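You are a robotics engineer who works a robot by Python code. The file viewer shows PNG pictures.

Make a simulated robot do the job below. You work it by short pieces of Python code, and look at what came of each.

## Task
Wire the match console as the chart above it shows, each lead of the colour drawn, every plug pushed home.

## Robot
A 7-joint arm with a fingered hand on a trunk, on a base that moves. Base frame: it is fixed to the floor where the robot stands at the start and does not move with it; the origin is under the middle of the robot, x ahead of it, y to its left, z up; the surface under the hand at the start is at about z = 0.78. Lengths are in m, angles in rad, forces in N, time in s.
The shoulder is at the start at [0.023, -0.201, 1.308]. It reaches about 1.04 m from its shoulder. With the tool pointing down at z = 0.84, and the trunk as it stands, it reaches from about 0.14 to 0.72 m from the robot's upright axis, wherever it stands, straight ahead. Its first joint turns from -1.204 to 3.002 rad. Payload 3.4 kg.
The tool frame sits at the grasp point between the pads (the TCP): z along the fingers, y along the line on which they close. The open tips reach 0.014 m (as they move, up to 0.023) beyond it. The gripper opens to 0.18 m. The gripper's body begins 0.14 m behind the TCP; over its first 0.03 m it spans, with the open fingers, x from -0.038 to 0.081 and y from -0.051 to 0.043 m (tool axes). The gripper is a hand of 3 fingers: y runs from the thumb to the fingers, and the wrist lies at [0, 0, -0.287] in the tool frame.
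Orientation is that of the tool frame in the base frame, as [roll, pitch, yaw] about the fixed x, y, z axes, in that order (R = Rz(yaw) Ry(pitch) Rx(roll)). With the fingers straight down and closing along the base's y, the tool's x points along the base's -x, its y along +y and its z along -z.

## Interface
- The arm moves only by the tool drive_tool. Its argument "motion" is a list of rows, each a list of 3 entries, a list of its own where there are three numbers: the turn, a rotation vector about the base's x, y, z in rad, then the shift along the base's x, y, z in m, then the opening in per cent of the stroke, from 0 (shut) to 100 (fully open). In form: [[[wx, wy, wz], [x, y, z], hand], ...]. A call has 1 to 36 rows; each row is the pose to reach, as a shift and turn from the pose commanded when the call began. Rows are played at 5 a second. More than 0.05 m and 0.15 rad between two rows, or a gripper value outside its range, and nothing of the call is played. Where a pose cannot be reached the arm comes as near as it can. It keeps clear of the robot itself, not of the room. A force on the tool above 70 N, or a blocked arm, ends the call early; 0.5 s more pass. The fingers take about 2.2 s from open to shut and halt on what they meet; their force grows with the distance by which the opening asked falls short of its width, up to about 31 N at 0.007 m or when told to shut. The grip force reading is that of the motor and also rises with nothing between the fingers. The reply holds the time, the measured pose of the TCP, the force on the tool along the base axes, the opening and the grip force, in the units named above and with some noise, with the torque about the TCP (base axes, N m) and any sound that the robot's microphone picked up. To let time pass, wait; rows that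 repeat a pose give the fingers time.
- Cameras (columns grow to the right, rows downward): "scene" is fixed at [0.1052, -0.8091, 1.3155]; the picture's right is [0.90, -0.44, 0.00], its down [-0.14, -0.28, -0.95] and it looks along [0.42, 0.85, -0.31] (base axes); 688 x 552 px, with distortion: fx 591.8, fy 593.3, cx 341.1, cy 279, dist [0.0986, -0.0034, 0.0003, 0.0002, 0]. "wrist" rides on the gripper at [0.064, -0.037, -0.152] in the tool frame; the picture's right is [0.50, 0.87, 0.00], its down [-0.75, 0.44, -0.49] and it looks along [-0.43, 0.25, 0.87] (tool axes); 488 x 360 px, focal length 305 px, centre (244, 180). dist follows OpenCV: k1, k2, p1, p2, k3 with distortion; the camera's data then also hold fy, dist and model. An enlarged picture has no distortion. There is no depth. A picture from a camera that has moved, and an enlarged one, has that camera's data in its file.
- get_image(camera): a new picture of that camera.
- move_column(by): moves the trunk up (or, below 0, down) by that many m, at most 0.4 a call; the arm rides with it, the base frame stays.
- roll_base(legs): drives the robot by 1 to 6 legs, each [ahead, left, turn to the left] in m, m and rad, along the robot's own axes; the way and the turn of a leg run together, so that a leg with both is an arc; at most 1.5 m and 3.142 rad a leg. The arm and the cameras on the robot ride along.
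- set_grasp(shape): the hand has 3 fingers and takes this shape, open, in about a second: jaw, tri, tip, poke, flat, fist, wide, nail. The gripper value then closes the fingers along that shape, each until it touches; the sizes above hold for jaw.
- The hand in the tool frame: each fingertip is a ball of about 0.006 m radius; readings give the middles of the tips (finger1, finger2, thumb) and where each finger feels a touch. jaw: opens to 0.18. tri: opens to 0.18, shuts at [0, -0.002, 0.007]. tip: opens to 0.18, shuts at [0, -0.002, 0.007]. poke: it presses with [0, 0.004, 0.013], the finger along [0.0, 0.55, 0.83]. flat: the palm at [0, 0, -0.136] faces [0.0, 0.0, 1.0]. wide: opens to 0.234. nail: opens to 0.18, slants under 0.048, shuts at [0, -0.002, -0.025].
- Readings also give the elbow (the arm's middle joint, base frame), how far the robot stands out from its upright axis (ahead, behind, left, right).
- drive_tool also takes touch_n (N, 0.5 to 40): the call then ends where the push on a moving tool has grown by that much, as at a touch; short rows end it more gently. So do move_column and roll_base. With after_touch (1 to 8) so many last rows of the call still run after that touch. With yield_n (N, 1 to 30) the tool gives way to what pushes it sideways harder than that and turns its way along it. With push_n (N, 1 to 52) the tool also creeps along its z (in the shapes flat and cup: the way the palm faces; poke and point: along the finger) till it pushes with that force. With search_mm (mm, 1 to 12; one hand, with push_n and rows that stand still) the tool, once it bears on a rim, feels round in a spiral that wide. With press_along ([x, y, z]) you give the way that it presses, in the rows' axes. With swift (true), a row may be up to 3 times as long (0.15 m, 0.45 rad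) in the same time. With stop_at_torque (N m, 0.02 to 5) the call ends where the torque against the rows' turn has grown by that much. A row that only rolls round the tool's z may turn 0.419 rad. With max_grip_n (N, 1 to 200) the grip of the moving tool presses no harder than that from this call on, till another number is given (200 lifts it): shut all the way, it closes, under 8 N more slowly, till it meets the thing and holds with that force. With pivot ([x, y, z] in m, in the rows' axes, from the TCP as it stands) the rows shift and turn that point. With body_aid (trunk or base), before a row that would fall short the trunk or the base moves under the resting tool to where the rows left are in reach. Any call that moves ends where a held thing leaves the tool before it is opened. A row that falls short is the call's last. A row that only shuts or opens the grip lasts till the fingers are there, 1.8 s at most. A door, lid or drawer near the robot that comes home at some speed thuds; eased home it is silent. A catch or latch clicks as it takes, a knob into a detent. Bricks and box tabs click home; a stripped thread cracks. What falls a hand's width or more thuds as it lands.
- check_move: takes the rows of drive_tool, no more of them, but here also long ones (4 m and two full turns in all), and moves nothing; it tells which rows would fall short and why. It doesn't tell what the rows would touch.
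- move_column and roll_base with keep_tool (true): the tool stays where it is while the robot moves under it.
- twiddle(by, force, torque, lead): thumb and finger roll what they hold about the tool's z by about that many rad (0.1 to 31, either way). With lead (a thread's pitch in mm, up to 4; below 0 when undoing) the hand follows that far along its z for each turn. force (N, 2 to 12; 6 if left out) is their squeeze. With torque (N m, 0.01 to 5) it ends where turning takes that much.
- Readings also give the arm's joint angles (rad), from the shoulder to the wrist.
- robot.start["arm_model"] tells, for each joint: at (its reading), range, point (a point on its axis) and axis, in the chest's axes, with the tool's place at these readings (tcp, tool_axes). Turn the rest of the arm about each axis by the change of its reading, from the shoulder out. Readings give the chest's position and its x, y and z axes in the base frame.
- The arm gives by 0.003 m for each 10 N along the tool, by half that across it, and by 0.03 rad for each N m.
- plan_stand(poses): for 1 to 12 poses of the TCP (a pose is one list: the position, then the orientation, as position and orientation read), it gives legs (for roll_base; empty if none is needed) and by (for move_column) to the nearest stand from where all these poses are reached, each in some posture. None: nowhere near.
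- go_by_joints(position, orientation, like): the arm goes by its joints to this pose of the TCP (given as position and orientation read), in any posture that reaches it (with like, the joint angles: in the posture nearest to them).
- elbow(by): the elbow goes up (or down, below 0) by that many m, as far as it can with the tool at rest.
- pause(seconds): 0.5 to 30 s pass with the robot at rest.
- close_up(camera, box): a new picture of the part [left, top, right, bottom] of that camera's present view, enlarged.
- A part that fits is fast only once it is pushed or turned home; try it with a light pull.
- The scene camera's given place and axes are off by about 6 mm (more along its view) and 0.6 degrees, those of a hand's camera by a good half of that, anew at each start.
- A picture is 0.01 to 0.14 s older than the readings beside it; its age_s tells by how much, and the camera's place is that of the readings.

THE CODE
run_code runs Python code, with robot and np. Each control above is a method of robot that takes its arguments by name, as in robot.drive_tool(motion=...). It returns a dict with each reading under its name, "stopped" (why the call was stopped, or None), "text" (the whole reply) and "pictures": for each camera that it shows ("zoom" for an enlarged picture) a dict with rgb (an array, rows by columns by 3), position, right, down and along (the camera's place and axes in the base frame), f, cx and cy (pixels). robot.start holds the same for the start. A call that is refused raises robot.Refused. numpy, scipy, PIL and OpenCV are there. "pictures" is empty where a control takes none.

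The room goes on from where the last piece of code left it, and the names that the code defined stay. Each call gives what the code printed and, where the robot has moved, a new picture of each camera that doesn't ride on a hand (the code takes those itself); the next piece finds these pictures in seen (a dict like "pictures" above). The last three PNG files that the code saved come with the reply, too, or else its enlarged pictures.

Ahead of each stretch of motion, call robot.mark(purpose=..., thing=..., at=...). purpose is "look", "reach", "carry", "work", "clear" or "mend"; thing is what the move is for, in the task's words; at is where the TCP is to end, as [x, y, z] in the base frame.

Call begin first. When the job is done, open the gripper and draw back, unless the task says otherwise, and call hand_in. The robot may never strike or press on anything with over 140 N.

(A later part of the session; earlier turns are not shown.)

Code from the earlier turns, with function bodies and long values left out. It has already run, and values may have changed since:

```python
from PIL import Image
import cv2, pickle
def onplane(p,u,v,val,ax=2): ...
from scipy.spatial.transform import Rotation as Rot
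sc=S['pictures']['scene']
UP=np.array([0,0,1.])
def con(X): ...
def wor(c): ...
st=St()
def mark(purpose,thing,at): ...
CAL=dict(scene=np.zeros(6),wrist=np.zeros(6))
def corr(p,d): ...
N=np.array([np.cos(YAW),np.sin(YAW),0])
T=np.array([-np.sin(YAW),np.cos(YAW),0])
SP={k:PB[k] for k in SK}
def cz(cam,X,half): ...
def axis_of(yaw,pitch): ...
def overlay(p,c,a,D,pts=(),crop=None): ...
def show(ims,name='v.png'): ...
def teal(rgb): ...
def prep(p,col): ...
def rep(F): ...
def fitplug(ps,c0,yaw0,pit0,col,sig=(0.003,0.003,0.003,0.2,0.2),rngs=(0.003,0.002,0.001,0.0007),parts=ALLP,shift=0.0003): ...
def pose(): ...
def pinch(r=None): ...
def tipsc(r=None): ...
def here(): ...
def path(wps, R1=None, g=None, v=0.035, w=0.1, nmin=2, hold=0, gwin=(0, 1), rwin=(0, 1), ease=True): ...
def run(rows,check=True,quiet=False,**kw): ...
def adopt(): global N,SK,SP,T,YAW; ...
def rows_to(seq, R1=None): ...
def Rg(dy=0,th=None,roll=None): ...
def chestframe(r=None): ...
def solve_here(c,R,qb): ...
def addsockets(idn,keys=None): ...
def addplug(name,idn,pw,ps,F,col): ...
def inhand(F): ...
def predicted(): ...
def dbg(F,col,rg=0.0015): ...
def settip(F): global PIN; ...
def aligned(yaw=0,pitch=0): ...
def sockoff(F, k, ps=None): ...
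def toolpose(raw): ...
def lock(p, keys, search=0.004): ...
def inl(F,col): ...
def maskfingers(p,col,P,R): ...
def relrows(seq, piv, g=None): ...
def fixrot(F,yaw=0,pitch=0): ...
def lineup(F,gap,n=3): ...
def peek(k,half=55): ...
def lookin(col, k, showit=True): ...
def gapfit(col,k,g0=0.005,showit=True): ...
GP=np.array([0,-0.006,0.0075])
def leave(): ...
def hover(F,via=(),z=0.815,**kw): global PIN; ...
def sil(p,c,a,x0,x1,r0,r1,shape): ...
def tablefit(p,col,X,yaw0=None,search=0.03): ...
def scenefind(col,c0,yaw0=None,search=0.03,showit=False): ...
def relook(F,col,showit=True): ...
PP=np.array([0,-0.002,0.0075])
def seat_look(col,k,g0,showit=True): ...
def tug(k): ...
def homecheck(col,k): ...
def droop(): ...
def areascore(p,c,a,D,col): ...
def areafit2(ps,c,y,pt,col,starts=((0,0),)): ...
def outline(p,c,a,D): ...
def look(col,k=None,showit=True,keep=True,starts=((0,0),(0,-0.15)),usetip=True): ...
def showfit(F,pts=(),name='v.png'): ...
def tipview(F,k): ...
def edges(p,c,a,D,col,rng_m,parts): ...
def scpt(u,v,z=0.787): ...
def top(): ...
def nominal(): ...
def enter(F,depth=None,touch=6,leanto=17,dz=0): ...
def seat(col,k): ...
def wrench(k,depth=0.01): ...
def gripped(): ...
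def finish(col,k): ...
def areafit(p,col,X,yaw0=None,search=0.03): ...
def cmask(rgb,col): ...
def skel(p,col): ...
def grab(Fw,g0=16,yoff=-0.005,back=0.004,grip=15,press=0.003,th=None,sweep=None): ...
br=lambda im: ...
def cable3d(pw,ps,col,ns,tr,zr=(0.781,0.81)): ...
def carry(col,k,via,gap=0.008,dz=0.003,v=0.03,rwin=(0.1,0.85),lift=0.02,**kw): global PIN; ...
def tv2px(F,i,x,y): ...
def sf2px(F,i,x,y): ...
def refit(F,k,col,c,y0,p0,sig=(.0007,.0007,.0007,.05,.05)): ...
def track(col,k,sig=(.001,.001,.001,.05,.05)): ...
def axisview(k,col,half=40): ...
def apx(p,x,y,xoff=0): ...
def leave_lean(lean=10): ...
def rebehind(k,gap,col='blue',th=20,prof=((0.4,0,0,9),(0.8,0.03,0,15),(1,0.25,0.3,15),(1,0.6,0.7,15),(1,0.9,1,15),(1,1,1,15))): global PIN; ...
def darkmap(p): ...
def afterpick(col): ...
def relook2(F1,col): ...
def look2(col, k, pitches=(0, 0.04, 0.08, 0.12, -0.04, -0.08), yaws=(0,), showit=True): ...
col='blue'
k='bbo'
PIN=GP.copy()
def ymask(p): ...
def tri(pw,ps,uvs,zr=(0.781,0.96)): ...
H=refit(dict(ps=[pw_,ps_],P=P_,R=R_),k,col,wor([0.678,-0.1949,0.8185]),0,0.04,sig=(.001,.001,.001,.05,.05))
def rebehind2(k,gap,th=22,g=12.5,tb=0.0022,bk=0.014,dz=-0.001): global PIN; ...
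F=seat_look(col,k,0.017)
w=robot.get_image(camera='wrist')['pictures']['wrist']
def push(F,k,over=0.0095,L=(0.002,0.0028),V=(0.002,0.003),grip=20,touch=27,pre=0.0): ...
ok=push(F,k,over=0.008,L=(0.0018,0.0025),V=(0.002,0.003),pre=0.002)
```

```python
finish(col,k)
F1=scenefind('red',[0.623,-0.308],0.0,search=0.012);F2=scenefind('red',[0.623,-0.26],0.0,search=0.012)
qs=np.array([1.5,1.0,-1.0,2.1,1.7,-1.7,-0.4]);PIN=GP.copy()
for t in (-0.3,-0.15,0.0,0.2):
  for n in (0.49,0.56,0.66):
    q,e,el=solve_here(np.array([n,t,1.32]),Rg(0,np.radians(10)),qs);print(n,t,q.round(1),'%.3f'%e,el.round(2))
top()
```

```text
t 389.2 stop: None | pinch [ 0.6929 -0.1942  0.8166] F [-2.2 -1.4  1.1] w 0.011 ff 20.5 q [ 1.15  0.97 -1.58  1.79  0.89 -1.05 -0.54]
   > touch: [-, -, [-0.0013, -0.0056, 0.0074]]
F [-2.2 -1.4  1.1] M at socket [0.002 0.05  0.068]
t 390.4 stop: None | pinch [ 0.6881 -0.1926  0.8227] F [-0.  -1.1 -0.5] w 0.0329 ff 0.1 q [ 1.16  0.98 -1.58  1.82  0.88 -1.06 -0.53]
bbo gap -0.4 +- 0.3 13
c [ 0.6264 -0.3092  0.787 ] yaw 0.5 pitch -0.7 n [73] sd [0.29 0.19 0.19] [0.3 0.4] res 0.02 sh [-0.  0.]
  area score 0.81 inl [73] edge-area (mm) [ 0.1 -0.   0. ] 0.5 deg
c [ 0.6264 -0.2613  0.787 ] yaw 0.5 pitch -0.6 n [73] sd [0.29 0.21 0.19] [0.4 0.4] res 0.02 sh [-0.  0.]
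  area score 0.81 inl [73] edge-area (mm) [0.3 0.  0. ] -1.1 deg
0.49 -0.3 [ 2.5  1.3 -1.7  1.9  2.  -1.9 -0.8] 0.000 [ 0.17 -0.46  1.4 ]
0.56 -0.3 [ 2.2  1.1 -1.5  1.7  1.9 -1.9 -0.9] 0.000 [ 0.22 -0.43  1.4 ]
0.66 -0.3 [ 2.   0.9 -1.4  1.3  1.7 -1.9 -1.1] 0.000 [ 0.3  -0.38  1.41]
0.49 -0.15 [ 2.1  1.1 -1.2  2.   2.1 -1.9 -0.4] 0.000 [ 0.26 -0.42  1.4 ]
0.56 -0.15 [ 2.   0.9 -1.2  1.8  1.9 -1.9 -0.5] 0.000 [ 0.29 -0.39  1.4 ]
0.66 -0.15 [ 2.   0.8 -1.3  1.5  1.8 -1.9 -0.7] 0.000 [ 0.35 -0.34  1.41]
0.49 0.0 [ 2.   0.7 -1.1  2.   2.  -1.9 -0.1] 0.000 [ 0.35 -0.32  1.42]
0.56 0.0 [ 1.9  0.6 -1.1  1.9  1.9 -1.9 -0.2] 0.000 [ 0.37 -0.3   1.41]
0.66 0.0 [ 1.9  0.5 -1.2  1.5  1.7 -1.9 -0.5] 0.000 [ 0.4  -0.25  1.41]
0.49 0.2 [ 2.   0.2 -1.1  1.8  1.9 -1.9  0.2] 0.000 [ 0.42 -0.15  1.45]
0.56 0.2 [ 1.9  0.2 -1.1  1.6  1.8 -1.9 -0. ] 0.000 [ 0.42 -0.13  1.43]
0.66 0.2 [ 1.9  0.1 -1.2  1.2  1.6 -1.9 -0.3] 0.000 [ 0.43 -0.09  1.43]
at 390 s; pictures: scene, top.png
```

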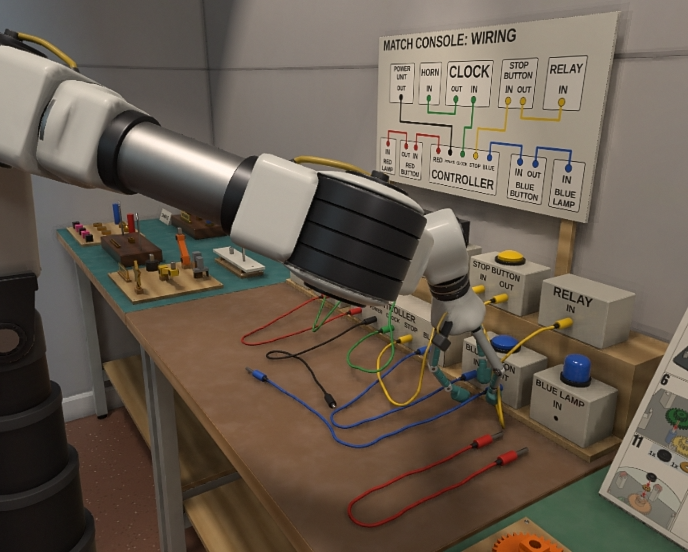

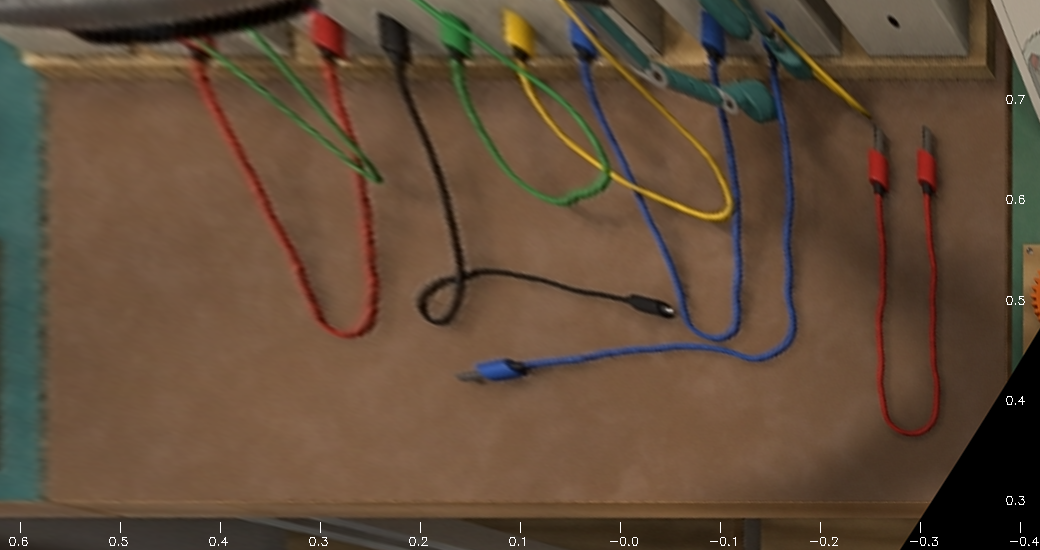

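```python
print(scpt(600,492,0.78))
col='red';k='rbo'
mark('reach','red lead, first plug',F1['c'])
PIN=GP.copy();h=here()
hover(F1,via=[h+[-0.03,0,0.017],[0.615,-0.215,0.865],[0.612,-0.285,0.86]],rwin=(0.3,0.85))
Fw=relook(F1,col)
w=robot.get_image(camera='wrist')['pictures']['wrist'];Image.fromarray(cv2.resize(br(w['rgb']),None,fx=2,fy=2,interpolation=cv2.INTER_CUBIC)).save('w.png')
```

```text
[ 0.6833 -0.4191  0.78  ]
t 392.6 stop: None | pinch [ 0.6214 -0.3092  0.8162] F [-0.5  0.5 -0.4] w 0.0328 ff 0.1 q [ 1.21  1.17 -1.57  1.73  1.33 -1.06 -0.95]
c [ 0.6262 -0.3093  0.787 ] yaw 0.2 pitch -0.7 n [69] sd [0.2  0.07 0.2 ] [0.2 0.5] res 0.02 sh [ 0. -0.]
  area score 0.96 inl [69] edge-area (mm) [ 0.4 -0.2 -0. ] -0.3 deg
wrist - scene (mm) [-0.2 -0.  -0. ]
at 393 s; pictures: scene, v.png, w.png
```

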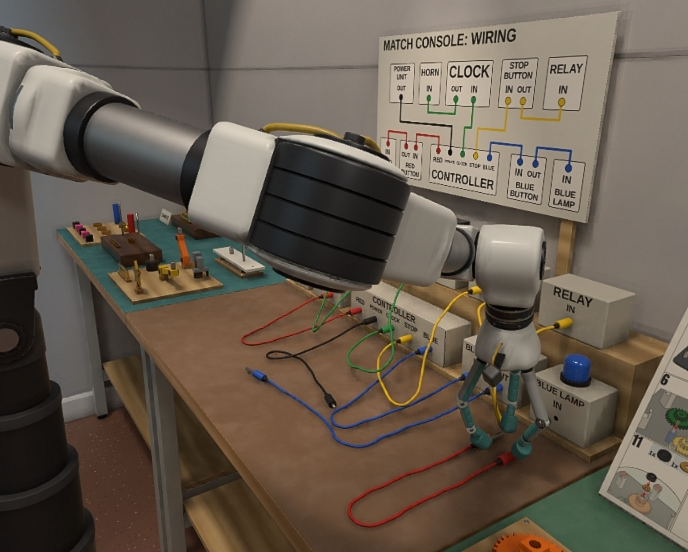

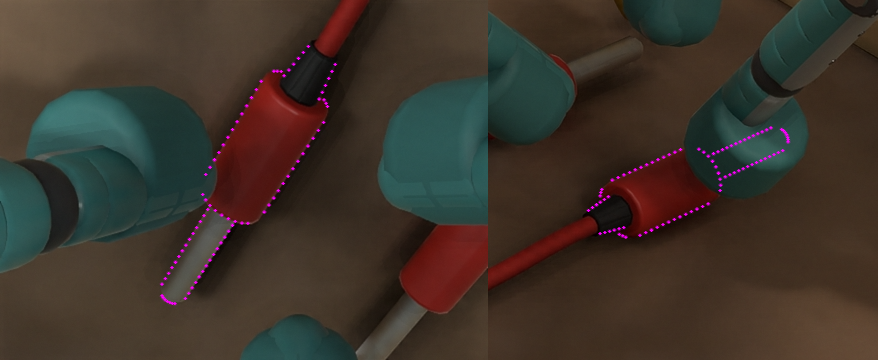

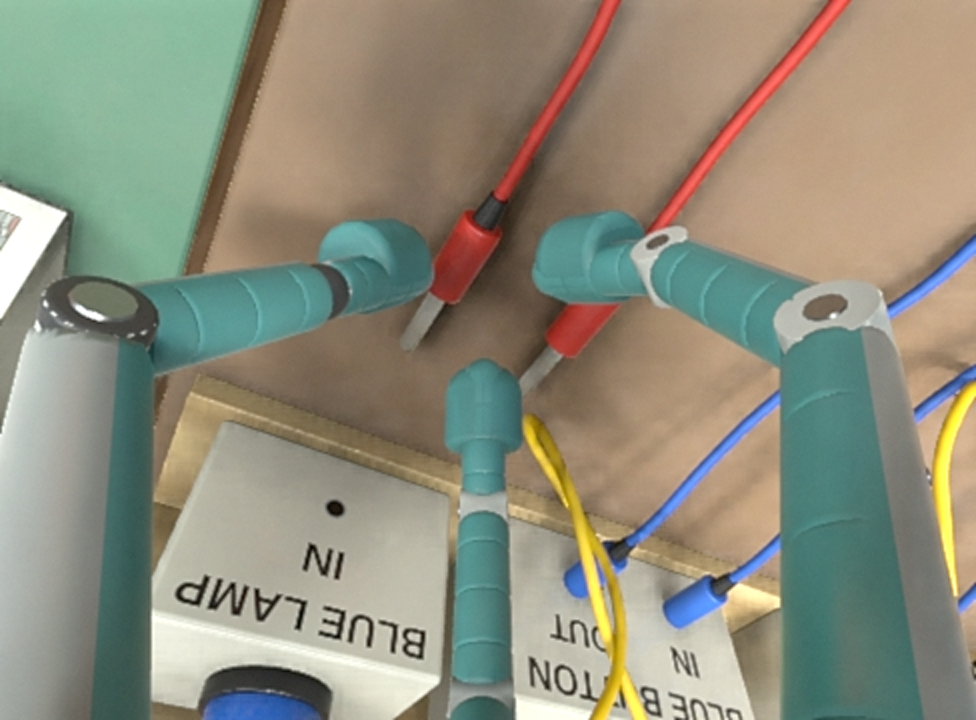

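```python
grab(Fw,back=0.0035,th=np.radians(12));gripped()
pw=cz('wrist',Fw['c'],70);ps=cz('scene',Fw['c'],46);show([br(pw['rgb']),br(ps['rgb'])],'v2.png')
PIN=GP.copy();h=here()
rows=path([h+[0,0,0.03],[0.595,-0.305,0.95],[0.58,-0.285,1.15],[0.57,-0.265,1.29],[0.53,-0.21,1.335],[0.50,-0.05,1.335],[0.495,0.12,1.335]],Rg(0,np.radians(11)),v=0.034)
print(len(rows),robot.check_move(motion=rows[:36])['text'])
```

```text
t 395.6 stop: None | pinch [ 0.6249 -0.3099  0.7887] F [-1.2  1.1  5.4] w 0.0191 ff 14.5 q [ 1.15  1.16 -1.57  1.7   1.3  -0.96 -0.94]
   > mean force: [-1.0, 0.21, 5.58]
   > touch: [[0.0049, 0.0022, 0.0047], [-0.0048, 0.0022, 0.0092], [0.0, -0.0132, 0.0071]]
[[-0.0067  0.0118  0.0044]
 [ 0.0033  0.0098  0.0075]
 [-0.0019 -0.0103  0.0016]]
tips [[5.1, 6.7, 5.2], [-5.4, 5.0, 4.0], [0.5, -15.6, 6.4]]
34 every row is in reach
fingertips at the last pose, as now bent (base frame): [[0.469, 0.189, 1.334], [0.479, 0.189, 1.336], [0.477, 0.169, 1.331]]
at 396 s; pictures: scene, v2.png
```

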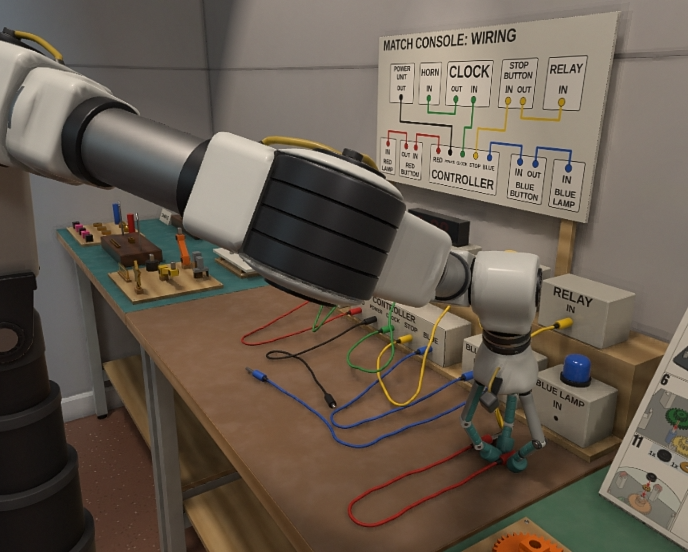

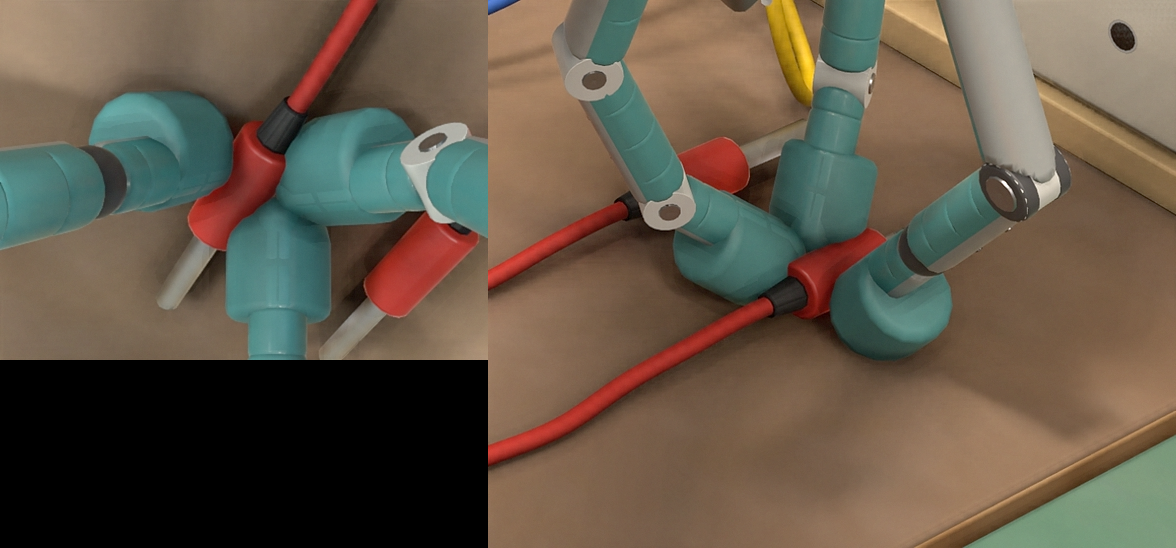

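```python
mark('carry','red lead, first plug to the red button OUT socket',SP[k]-0.055*N)
run(path([h+[0,0,0.03],[0.595,-0.305,0.95],[0.58,-0.285,1.13],[0.575,-0.272,1.24]],Rg(0,np.radians(11)),v=0.032))
w=robot.get_image(camera='wrist')['pictures']['wrist'];Image.fromarray(cv2.resize(br(w['rgb']),None,fx=2,fy=2,interpolation=cv2.INTER_CUBIC)).save('w.png')
print(np.array(st.r['fingertips'])*1000)
```

```text
t 399.7 stop: None | pinch [ 0.5743 -0.2723  1.2364] F [-0.7 -0.1 -0.6] w 0.0188 ff 11.1 q [ 1.77  1.18 -1.16  1.89  1.78 -1.88 -0.77]
   > touch: [[0.0029, 0.0033, 0.0068], [-0.004, 0.004, 0.0078], [-0.0007, -0.0107, 0.0074]]
[[  4.4   6.1   4.2]
 [ -4.7   6.4   5. ]
 [  0.  -14.2   6.5]]
at 400 s; pictures: scene, w.png
```

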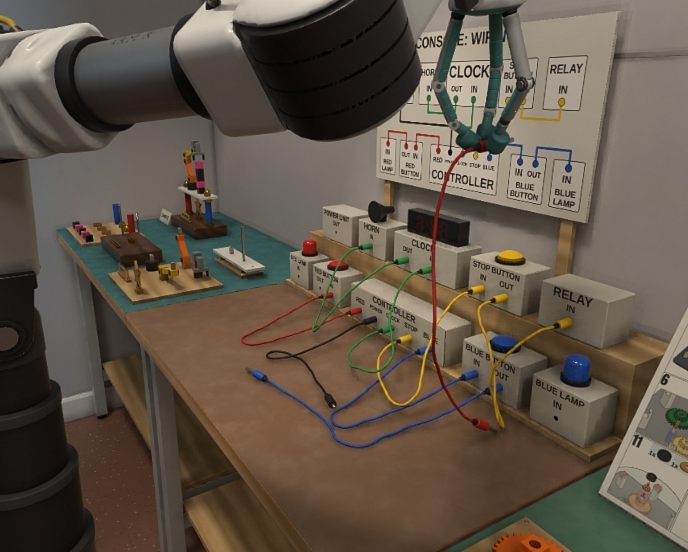

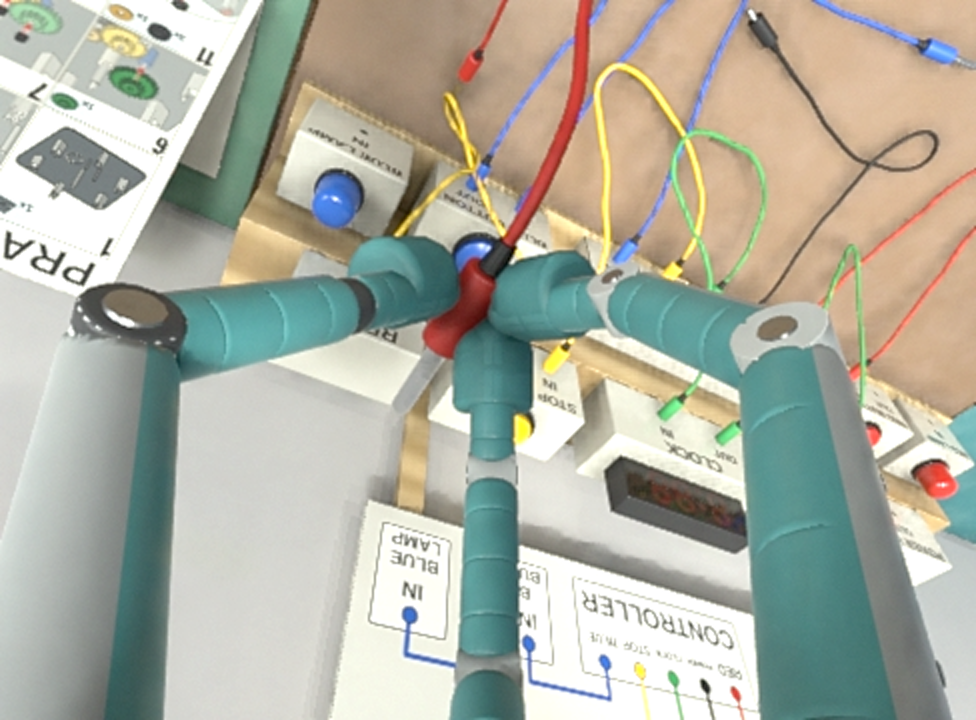

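```python
run(path([[0.545,-0.27,1.29],[0.515,-0.24,1.335],[0.50,-0.08,1.34],[0.495,0.10,1.34]],Rg(0,np.radians(11)),v=0.028))
s1=robot.get_image(camera='scene')['pictures']['scene']['rgb']
assert st.r['gripper_width']>0.016
r=robot.roll_base(legs=[[0.004,0.305,0]]);st.r=r;print(r['stopped'],r['robot x, y, heading'],here(),r['gripper_width'],r['finger_force'])
Image.fromarray(s1).save('z.png')
w=robot.get_image(camera='wrist')['pictures']['wrist'];Image.fromarray(cv2.resize(br(w['rgb']),None,fx=2,fy=2,interpolation=cv2.INTER_CUBIC)).save('w.png')
```

```text
t 404.7 stop: None | pinch [0.4949 0.0983 1.3399] F [ 0.2  0.7 -0.5] w 0.0188 ff 10.4 q [ 2.26  0.52 -1.4   1.9   2.12 -1.69 -0.04]
   > touch: [[0.0034, 0.0031, 0.0083], [-0.0026, 0.0041, 0.0079], [0.0001, -0.0107, 0.0072]]
None [-0.0097, 0.4051, 0.132] [0.4945 0.4061 1.34  ] 0.0188 10.2
at 408 s; pictures: scene, z.png, w.png
```

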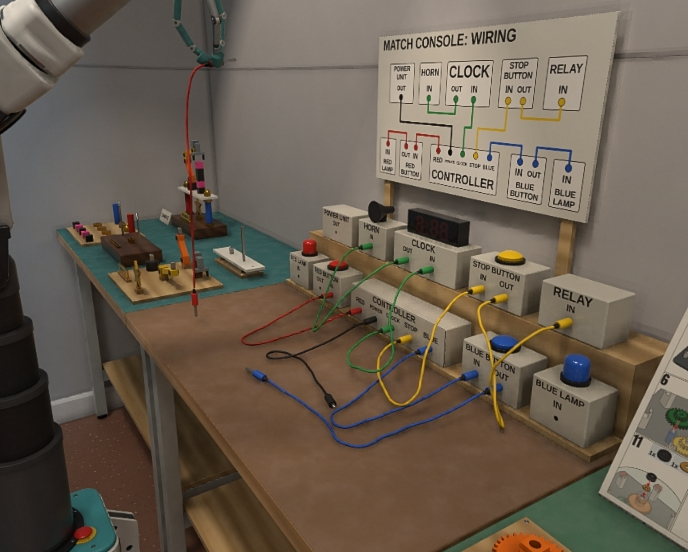

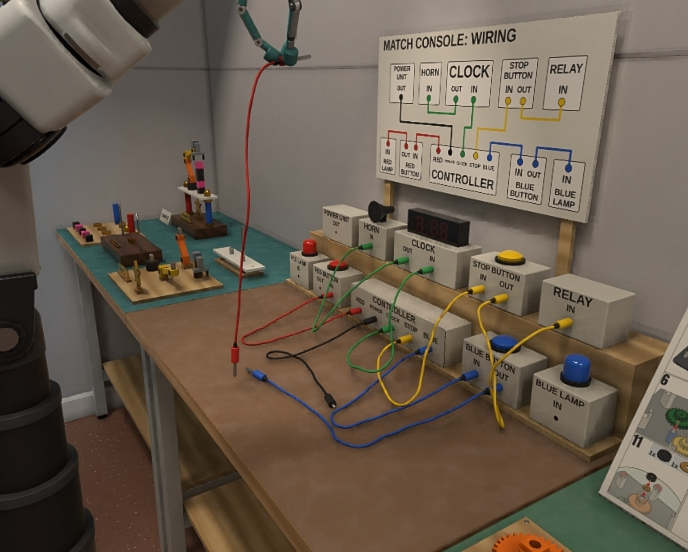

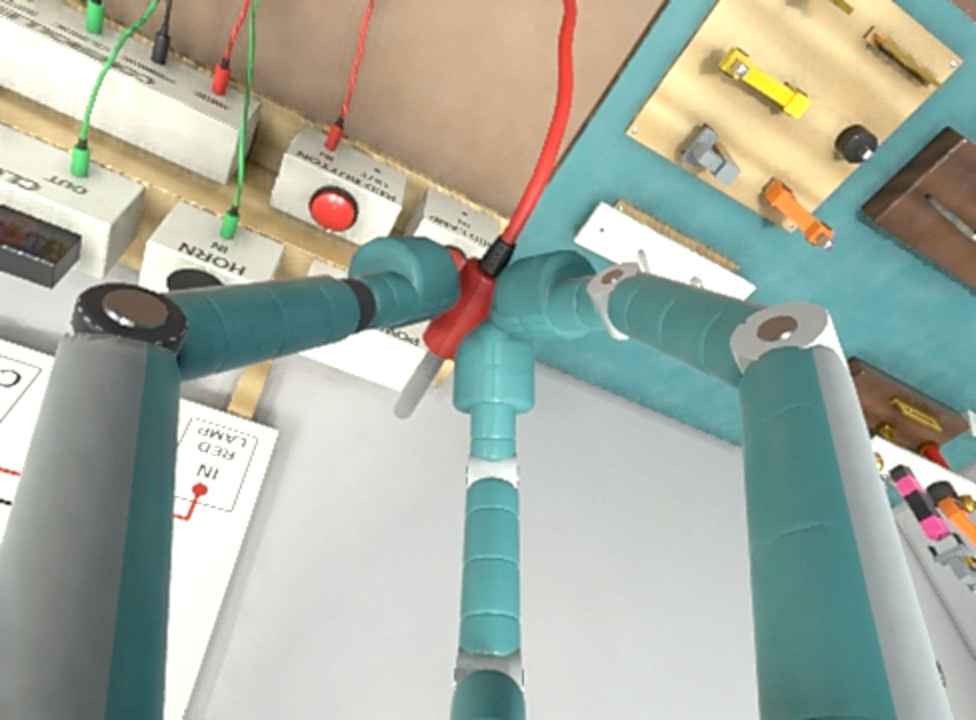

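```python
p=corr(sc,CAL['scene']);zs=np.arange(0.78,0.88,0.002);Xs=np.array([con(onplane(p,235.5,377.5,z)) for z in zs]);print(Xs[np.argmin(abs(Xs[:,1]-0.098))])
PIN=GP.copy()
rows=path([[0.58,0.48,1.338],[0.66,0.505,1.325]],None,v=0.022)
rows2=None
run(rows)
w=robot.get_image(camera='scene')['pictures']['scene'];Image.fromarray(w['rgb']).save('z.png')
run(path([[0.655,0.505,1.29],[0.60,0.505,1.24],[0.54,0.495,1.12],[0.52,0.455,0.97],[0.56,0.41,0.865],[0.60,0.399,0.835]],Rg(0,np.radians(6)),v=0.03,rwin=(0.3,0.9)))
st.ch=np.array([-0.004,-0.0035,0.0105]);st.ah=np.array([-0.997,0.0,0.08]);st.ah/=np.linalg.norm(st.ah)
top();F=look2(col,None,pitches=(0,0.06,-0.06))
```

```text
[0.375  0.0975 0.806 ]
t 414.1 stop: None | pinch [0.6595 0.5045 1.3234] F [-0.9  0.1  0.2] w 0.0187 ff 10.5 q [ 2.12  0.11 -1.49  1.22  1.9  -1.7  -0.37]
   > touch: [[0.0026, 0.0045, 0.0074], [-0.0034, 0.0044, 0.0079], [-0.0002, -0.0105, 0.007]]
t 419.9 stop: None | pinch [0.5996 0.4014 0.8364] F [ 0.8  0.1 -0.3] w 0.0187 ff 10.1 q [ 1.59  0.42 -2.02  1.84  1.33 -1.07 -0.05]
   > touch: [[0.0034, 0.0039, 0.0079], [-0.0027, 0.0048, 0.0077], [0.0006, -0.0104, 0.0068]]
  start 0.00 0.00 -> [0.6018 0.4031 0.8338] yaw -0.4 pitch 4.1 [45, 18]
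  start 0.00 0.06 -> [0.6035 0.4028 0.8338] yaw -0.5 pitch 4.4 [44, 23]
  start 0.00 -0.06 -> [0.6018 0.403  0.834 ] yaw 0.6 pitch 0.0 [39, 9]
c [0.6035 0.4028 0.8338] yaw -0.5 pitch 4.4 n [44, 22] sd [0.49 0.74 0.49] [0.3 0.4] res 0.03 sh [-0.7  0.7 -0.2  0.1]
in hand [-4.4 -3.2 11.5] [-1.    -0.001  0.03 ] lean 1.7
at 420 s; pictures: scene, z.png, top.png, v.png
```

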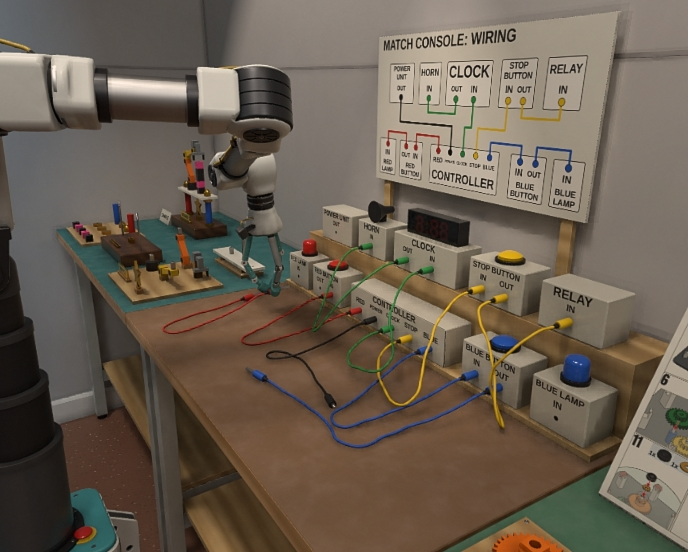

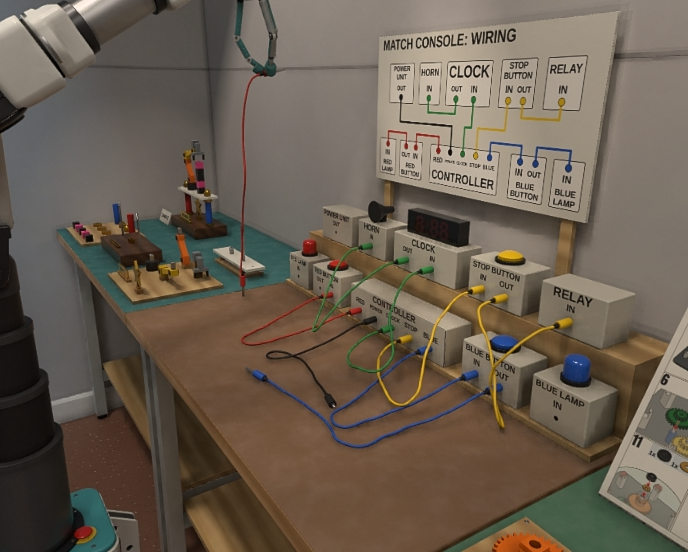

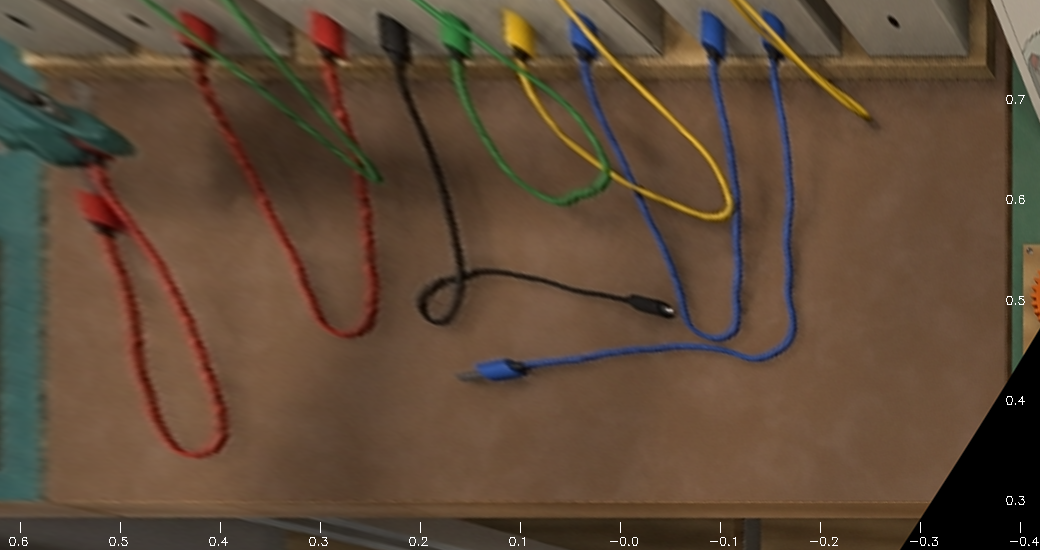

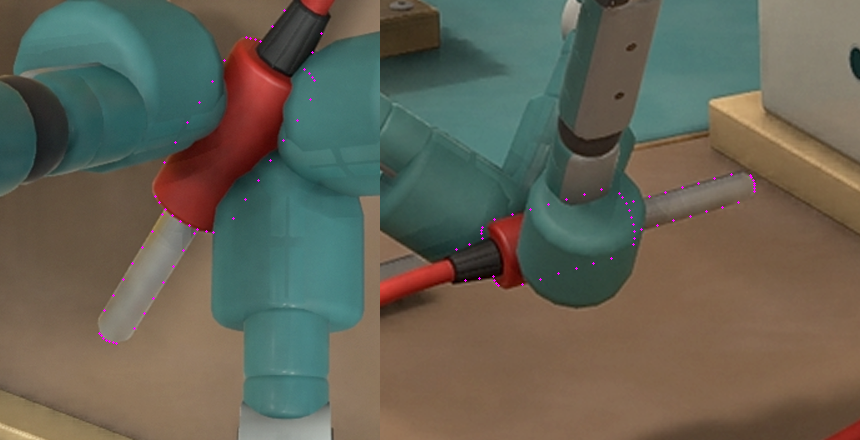

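```python
carry(col,k,[],gap=0.008,dz=0.0,v=0.02,lift=0)
F=look2(col,k,pitches=(0,0.05,-0.05));tipview(F,k)
```

```text
t 422.2 stop: None | pinch [0.724  0.3995 0.818 ] F [-0.1  0.1 -1. ] w 0.0187 ff 10.6 q [ 1.52  0.3  -1.95  1.43  1.56 -1.1  -0.41]
   > touch: [[0.0026, 0.0042, 0.0082], [-0.0029, 0.0031, 0.0088], [0.0002, -0.01, 0.0069]]
lock [2.2 1.5] [0. 0.]
  start 0.00 0.00 -> [0.6807 0.3968 0.8182] yaw 0.2 pitch -1.0 [47, 11]
  start 0.00 0.05 -> [0.6803 0.3966 0.8186] yaw 0.1 pitch -0.2 [46, 22]
  start 0.00 -0.05 -> [0.6817 0.3972 0.8161] yaw -0.0 pitch -0.0 [47, 5]
c [0.6803 0.3966 0.8186] yaw 0.1 pitch -0.2 n [46, 22] sd [0.19 0.21 0.27] [0.3 0.4] res 0.06 sh [ 0. -0.  0.  0.]
in hand [-3.5 -3.4  9.7] [-0.999 -0.     0.035] lean 2.0
socket - tip (mm) [ 7.2  2.8 -1. ]
at 422 s; pictures: scene, v.png, v2.png
```

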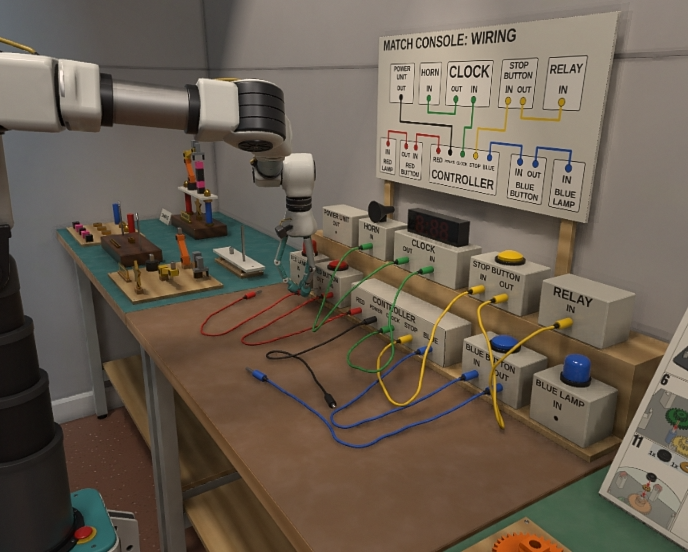

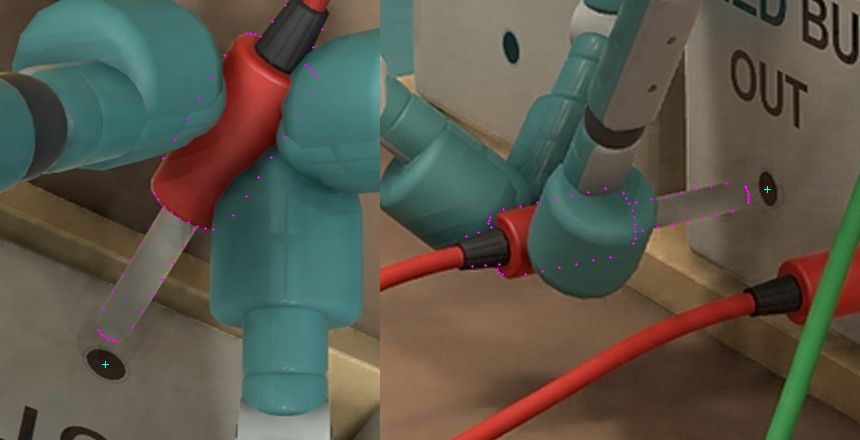

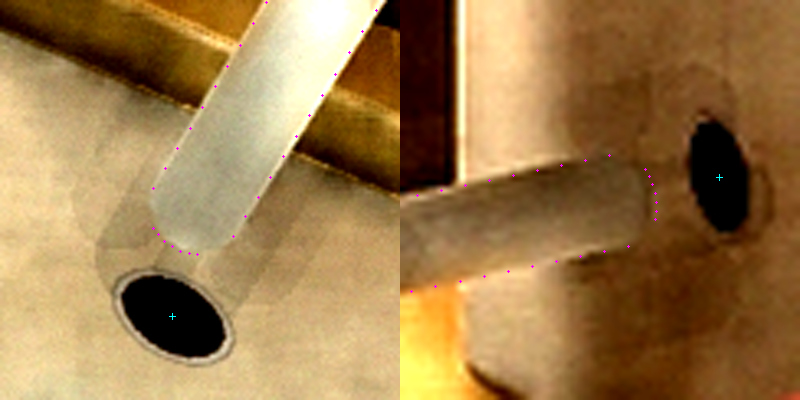

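```python
mark('work','red lead plug into the red button OUT socket',SP[k]-0.036*N)
F['d'][1]-=0.0002
r=enter(F,dz=-0.0001,leanto=13);wrench(k);Fi=lookin(col,k)
```

```text
t 424.2 stop: None | pinch [0.7431 0.4019 0.8245] F [-4.3  0.6 -0.3] w 0.0181 ff 14.8 q [ 1.55  0.34 -2.04  1.57  1.29 -0.98 -0.19]
   > touch: [-, [-0.0033, 0.0054, 0.0075], [0.0008, -0.0103, 0.0073]]
F [-4.3  0.6 -0.3] M at socket [-0.025  0.051 -0.029]
c [0.6971 0.3995 0.8175] yaw -1.5 pitch -0.5 n [12, 0] sd [1.16 0.45 0.49] [1.2 1.6] res 0.04 sh [-0.2  0.2  0.   0. ]
gap to face 20.4 mm in hand [-1.8 -3.8  9.2] lean 13.1
at 424 s; pictures: scene, v.png
```

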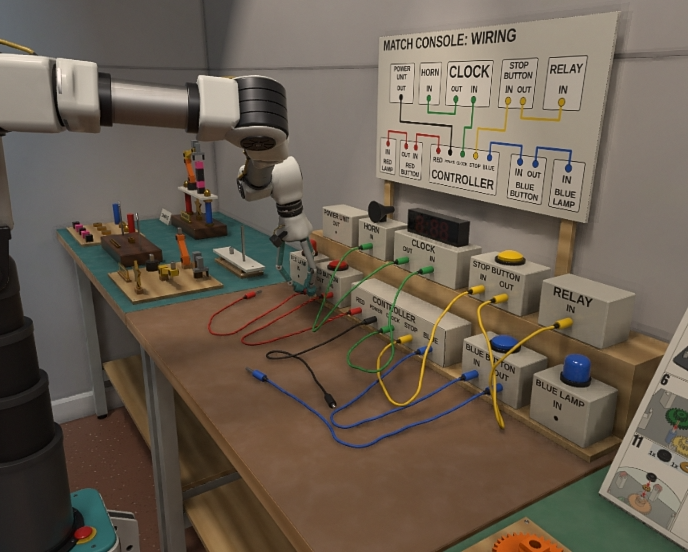

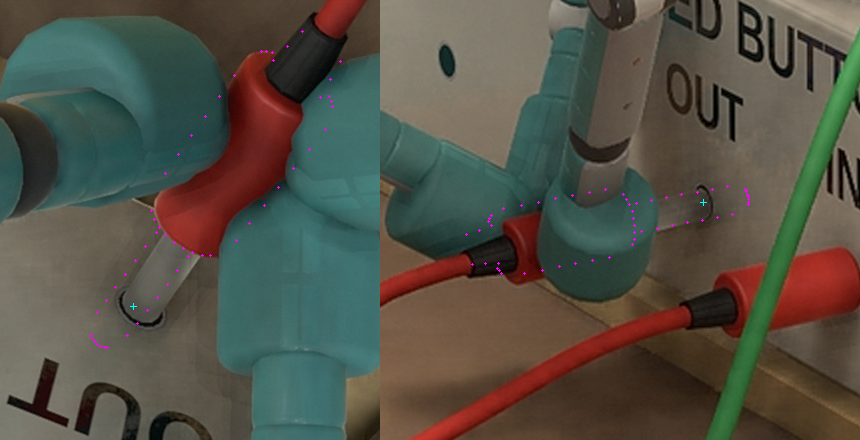

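```python
rebehind2(k,0.018,g=14,tb=0.0015,bk=0.016,dz=-0.0015);F=seat_look(col,k,0.018)
```

```text
t 426.4 stop: None | pinch [0.6721 0.401  0.8158] F [-0.2  0.6 -1.1] w 0.0237 ff 0.0 q [ 1.54  0.36 -2.12  1.75  0.96 -1.03  0.13]
c [0.6995 0.4004 0.8161] yaw 0.7 pitch 1.1 n [29, 25] sd [0.51 0.69 0.36] [0.4 0.7] res 0.03 sh [-1.4 -0.4 -0.  -0.1]
gap 18.0 [29, 25] sleeve - tips (mm) [ 9.4 -0.5 -0.7]
at 426 s; pictures: scene, v.png
```

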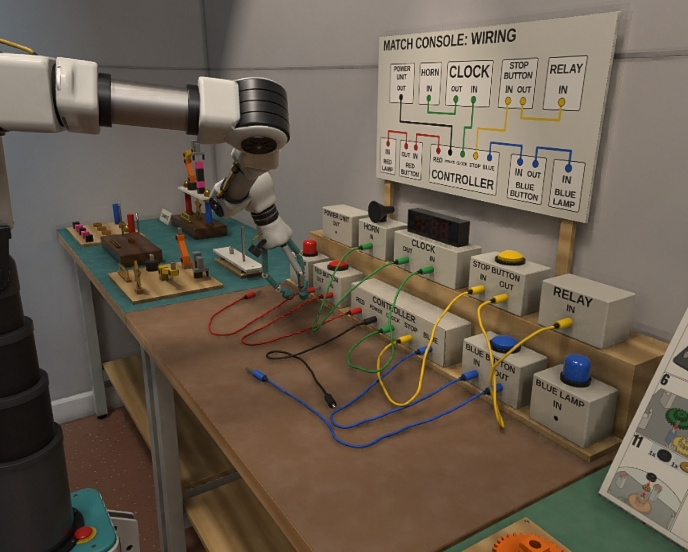

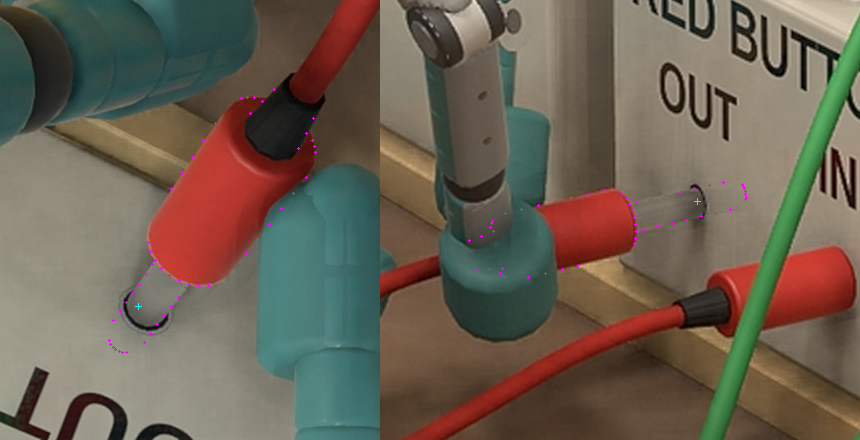

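```python
F['off'][2]-=0.0005
ok=push(F,k,over=0.008,L=(0.0018,0.0025),V=(0.002,0.003));print(ok);homecheck(col,k);axisview(k,col)
if ok:
    finish(col,k);top()
```

```text
t 429.8 stop: None | pinch [0.6982 0.4021 0.817 ] F [-20.6  -3.7  -0.1] w 0.0133 ff 20.0 q [ 1.53  0.32 -2.1   1.64  1.04 -1.01  0.04]
   > touch: [-, -, [0.0, -0.0057, 0.0058]]
   > heard: snap
[-34.2311  -3.7717   1.9353]
F [-20.6  -3.7  -0.1] M at socket [ 0.05  -0.     0.143]
True
rbo gap -0.4 +- 0.3 22
t 430.7 stop: None | pinch [0.6944 0.4023 0.8162] F [-2.6  0.7 -0.4] w 0.0131 ff 19.8 q [ 1.53  0.34 -2.1   1.67  1.   -1.01  0.06]
   > touch: [-, -, [-0.0007, -0.0049, 0.0058]]
F [-2.6  0.7 -0.4] M at socket [-0.022 -0.005 -0.067]
t 432.0 stop: None | pinch [0.6904 0.4009 0.8226] F [ 0.1 -0.5 -0.6] w 0.0334 ff 0.1 q [ 1.55  0.35 -2.11  1.7   1.   -1.02  0.08]
rbo gap -0.7 +- 0.3 21
at 432 s; pictures: scene, v.png, top.png
```

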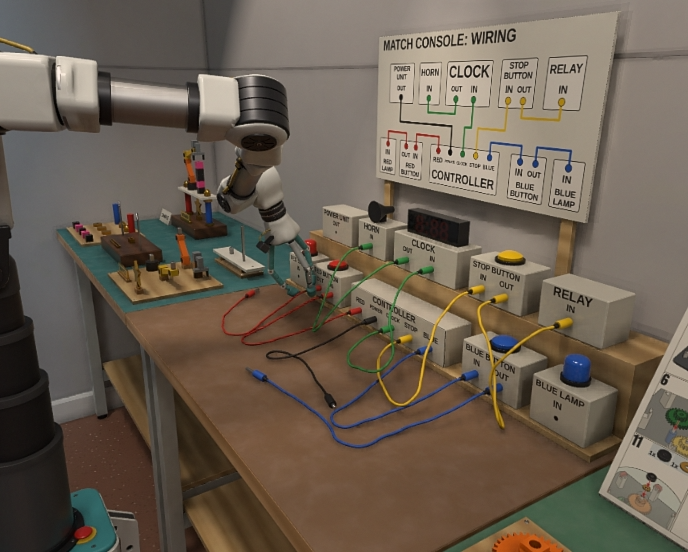

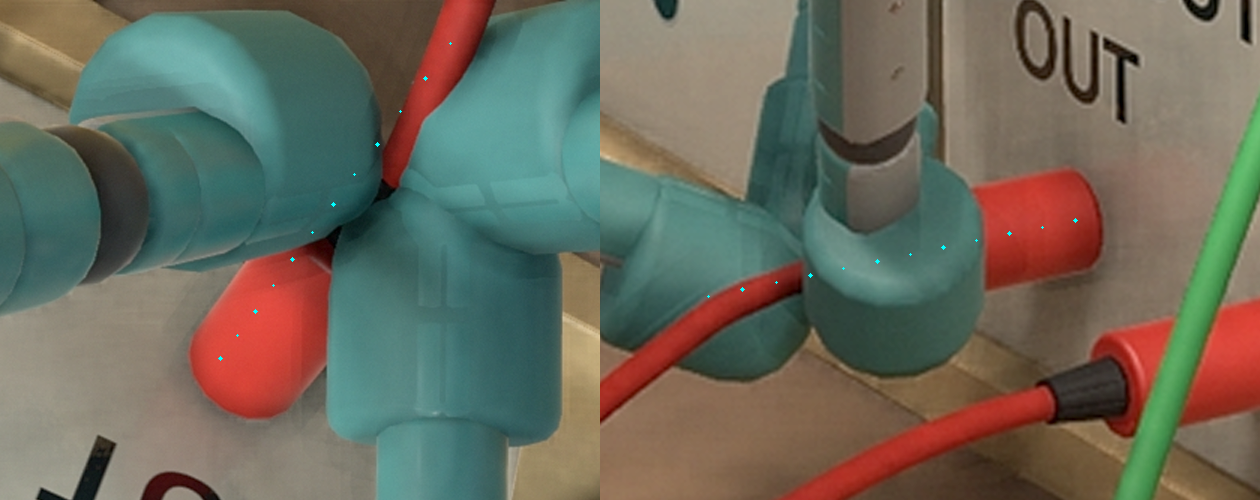

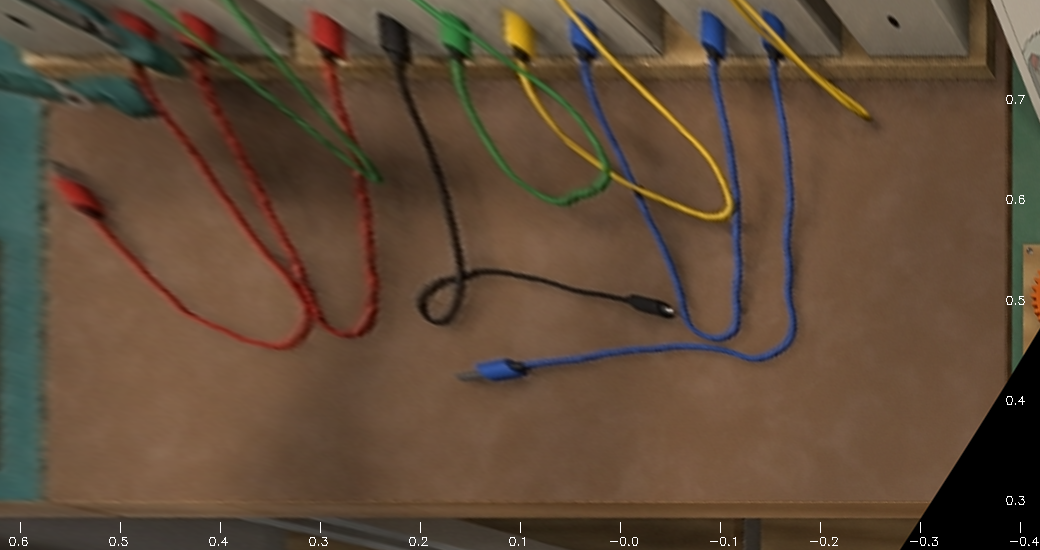

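```python
k='rl'
F1=scenefind('red',[0.605,0.535],np.radians(35),search=0.015,showit=True);print(con(F1['c']),np.degrees(F1['yaw']))
assert abs(con(F1['c'])[1]-0.535)<0.015 and abs(np.degrees(F1['yaw'])-35)<15
mark('reach','red lead, second plug',F1['c'])
PIN=GP.copy();h=here()
hover(F1,via=[h+[-0.018,0,0.035],[0.625,0.49,0.87]],rwin=(0.15,0.85))
Fw=relook(F1,col)
```

```text
c [0.5989 0.53   0.7871] yaw 35.3 pitch 0.2 n [72] sd [0.28 0.47 0.18] [0.4 0.3] res 0.10 sh [0. 0.]
  area score 0.44 inl [72] edge-area (mm) [0.2 0.5 0.1] -1.3 deg
[0.5989 0.53   0.7871] 35.258537094896376
t 434.5 stop: None | pinch [0.5968 0.5262 0.8154] F [ 0.2 -0.3  0.8] w 0.033 ff 0.0 q [ 1.56  0.2  -2.03  1.67  1.38 -0.92 -0.61]
c [0.5979 0.5326 0.787 ] yaw 34.3 pitch -0.5 n [75] sd [0.15 0.15 0.2 ] [0.2 0.5] res 0.02 sh [-0.  0.]
  area score 1.02 inl [75] edge-area (mm) [-0.6 -0.2 -0. ] 0.6 deg
wrist - scene (mm) [-1.   2.5 -0.1]
at 435 s; pictures: scene, v.png
```

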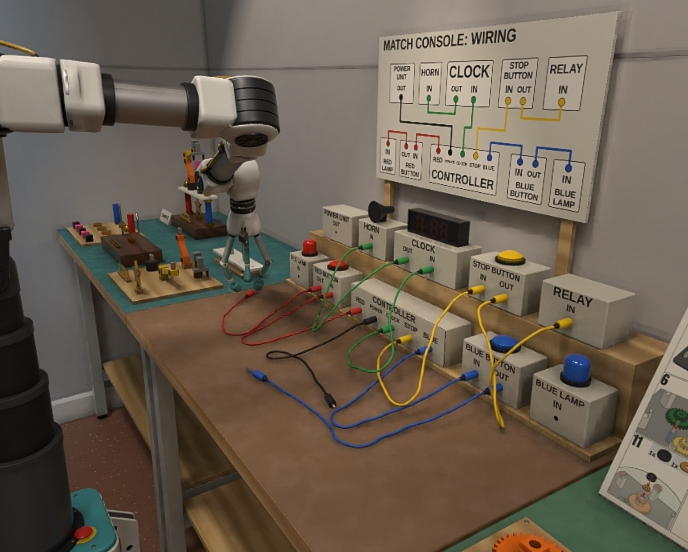

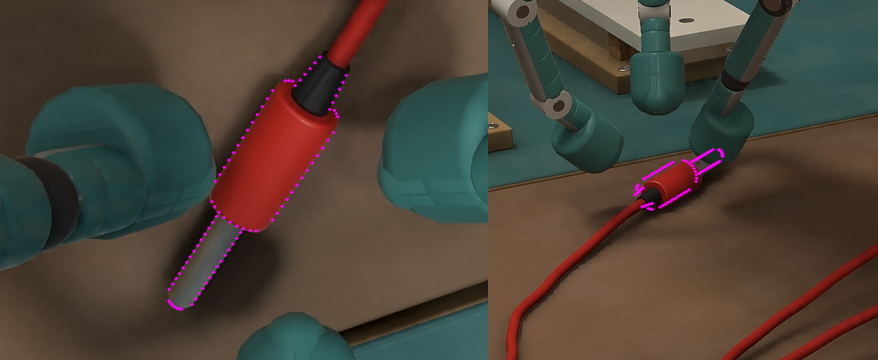

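```python
grab(Fw,back=0.0035,th=np.radians(12));gripped()
f=np.array(st.r['fingertips'])
if f[0,0]>0.0075: st.ch=np.array([-0.007,-0.005,0.0105]);st.ah=np.array([-0.939,-0.276,0.21])
else: st.ch=np.array([-0.0035,-0.0038,0.009]);st.ah=np.array([-0.985,0.0,0.17])
st.ah/=np.linalg.norm(st.ah)
mark('carry','red lead, second plug to the red lamp IN socket',SP[k]-0.055*N)
carry(col,k,[[0.66,0.53,0.828]],gap=0.010,dz=0.002,v=0.025,rwin=(0.1,0.8))
F=look2(col,k,pitches=(0,0.06,-0.06,0.12),yaws=(0,));tipview(F,k)
```

```text
t 437.2 stop: None | pinch [0.5975 0.5312 0.7877] F [ 1.2 -0.4  5.7] w 0.0201 ff 15.1 q [ 1.5   0.19 -2.06  1.64  1.3  -0.87 -0.56]
   > mean force: [0.77, -0.77, 3.86]
   > touch: [[0.0029, 0.0043, 0.0046], -, [0.0003, -0.0108, 0.0056]]
[[-0.0101  0.0059  0.0041]
 [-0.0042  0.0105  0.006 ]
 [ 0.0046 -0.0091  0.0012]]
tips [[3.5, 5.8, 4.7], [-4.2, 6.5, 4.4], [0.0, -15.1, 6.0]]
t 439.5 stop: None | pinch [0.7203 0.511  0.8163] F [ 0.2  0.7 -0.3] w 0.0179 ff 10.5 q [ 1.52  0.14 -1.99  1.44  1.39 -0.99 -0.14]
   > touch: [-, -, [-0.0003, -0.011, 0.0073]]
lock [2.7 1.3] [ 0. -0.]
  start 0.00 0.00 -> [0.675  0.509  0.8167] yaw -0.5 pitch 0.6 [47, 14]
  start 0.00 0.06 -> [0.6751 0.5091 0.8164] yaw -0.5 pitch 1.0 [46, 15]
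  start 0.00 -0.06 -> [0.6756 0.5093 0.8156] yaw -0.2 pitch 0.4 [46, 10]
  start 0.00 0.12 -> [0.6748 0.509  0.8167] yaw -3.0 pitch 8.4 [33, 7]
c [0.6751 0.5091 0.8164] yaw -0.5 pitch 1.0 n [46, 15] sd [0.25 0.23 0.45] [0.3 0.6] res 0.05 sh [0. 0. 0. 0.]
in hand [-2.3 -3.5  9. ] [-0.989 -0.004  0.149] lean 8.6
socket - tip (mm) [12.4  2.3  0.4]
at 439 s; pictures: scene, v.png, v2.png
```

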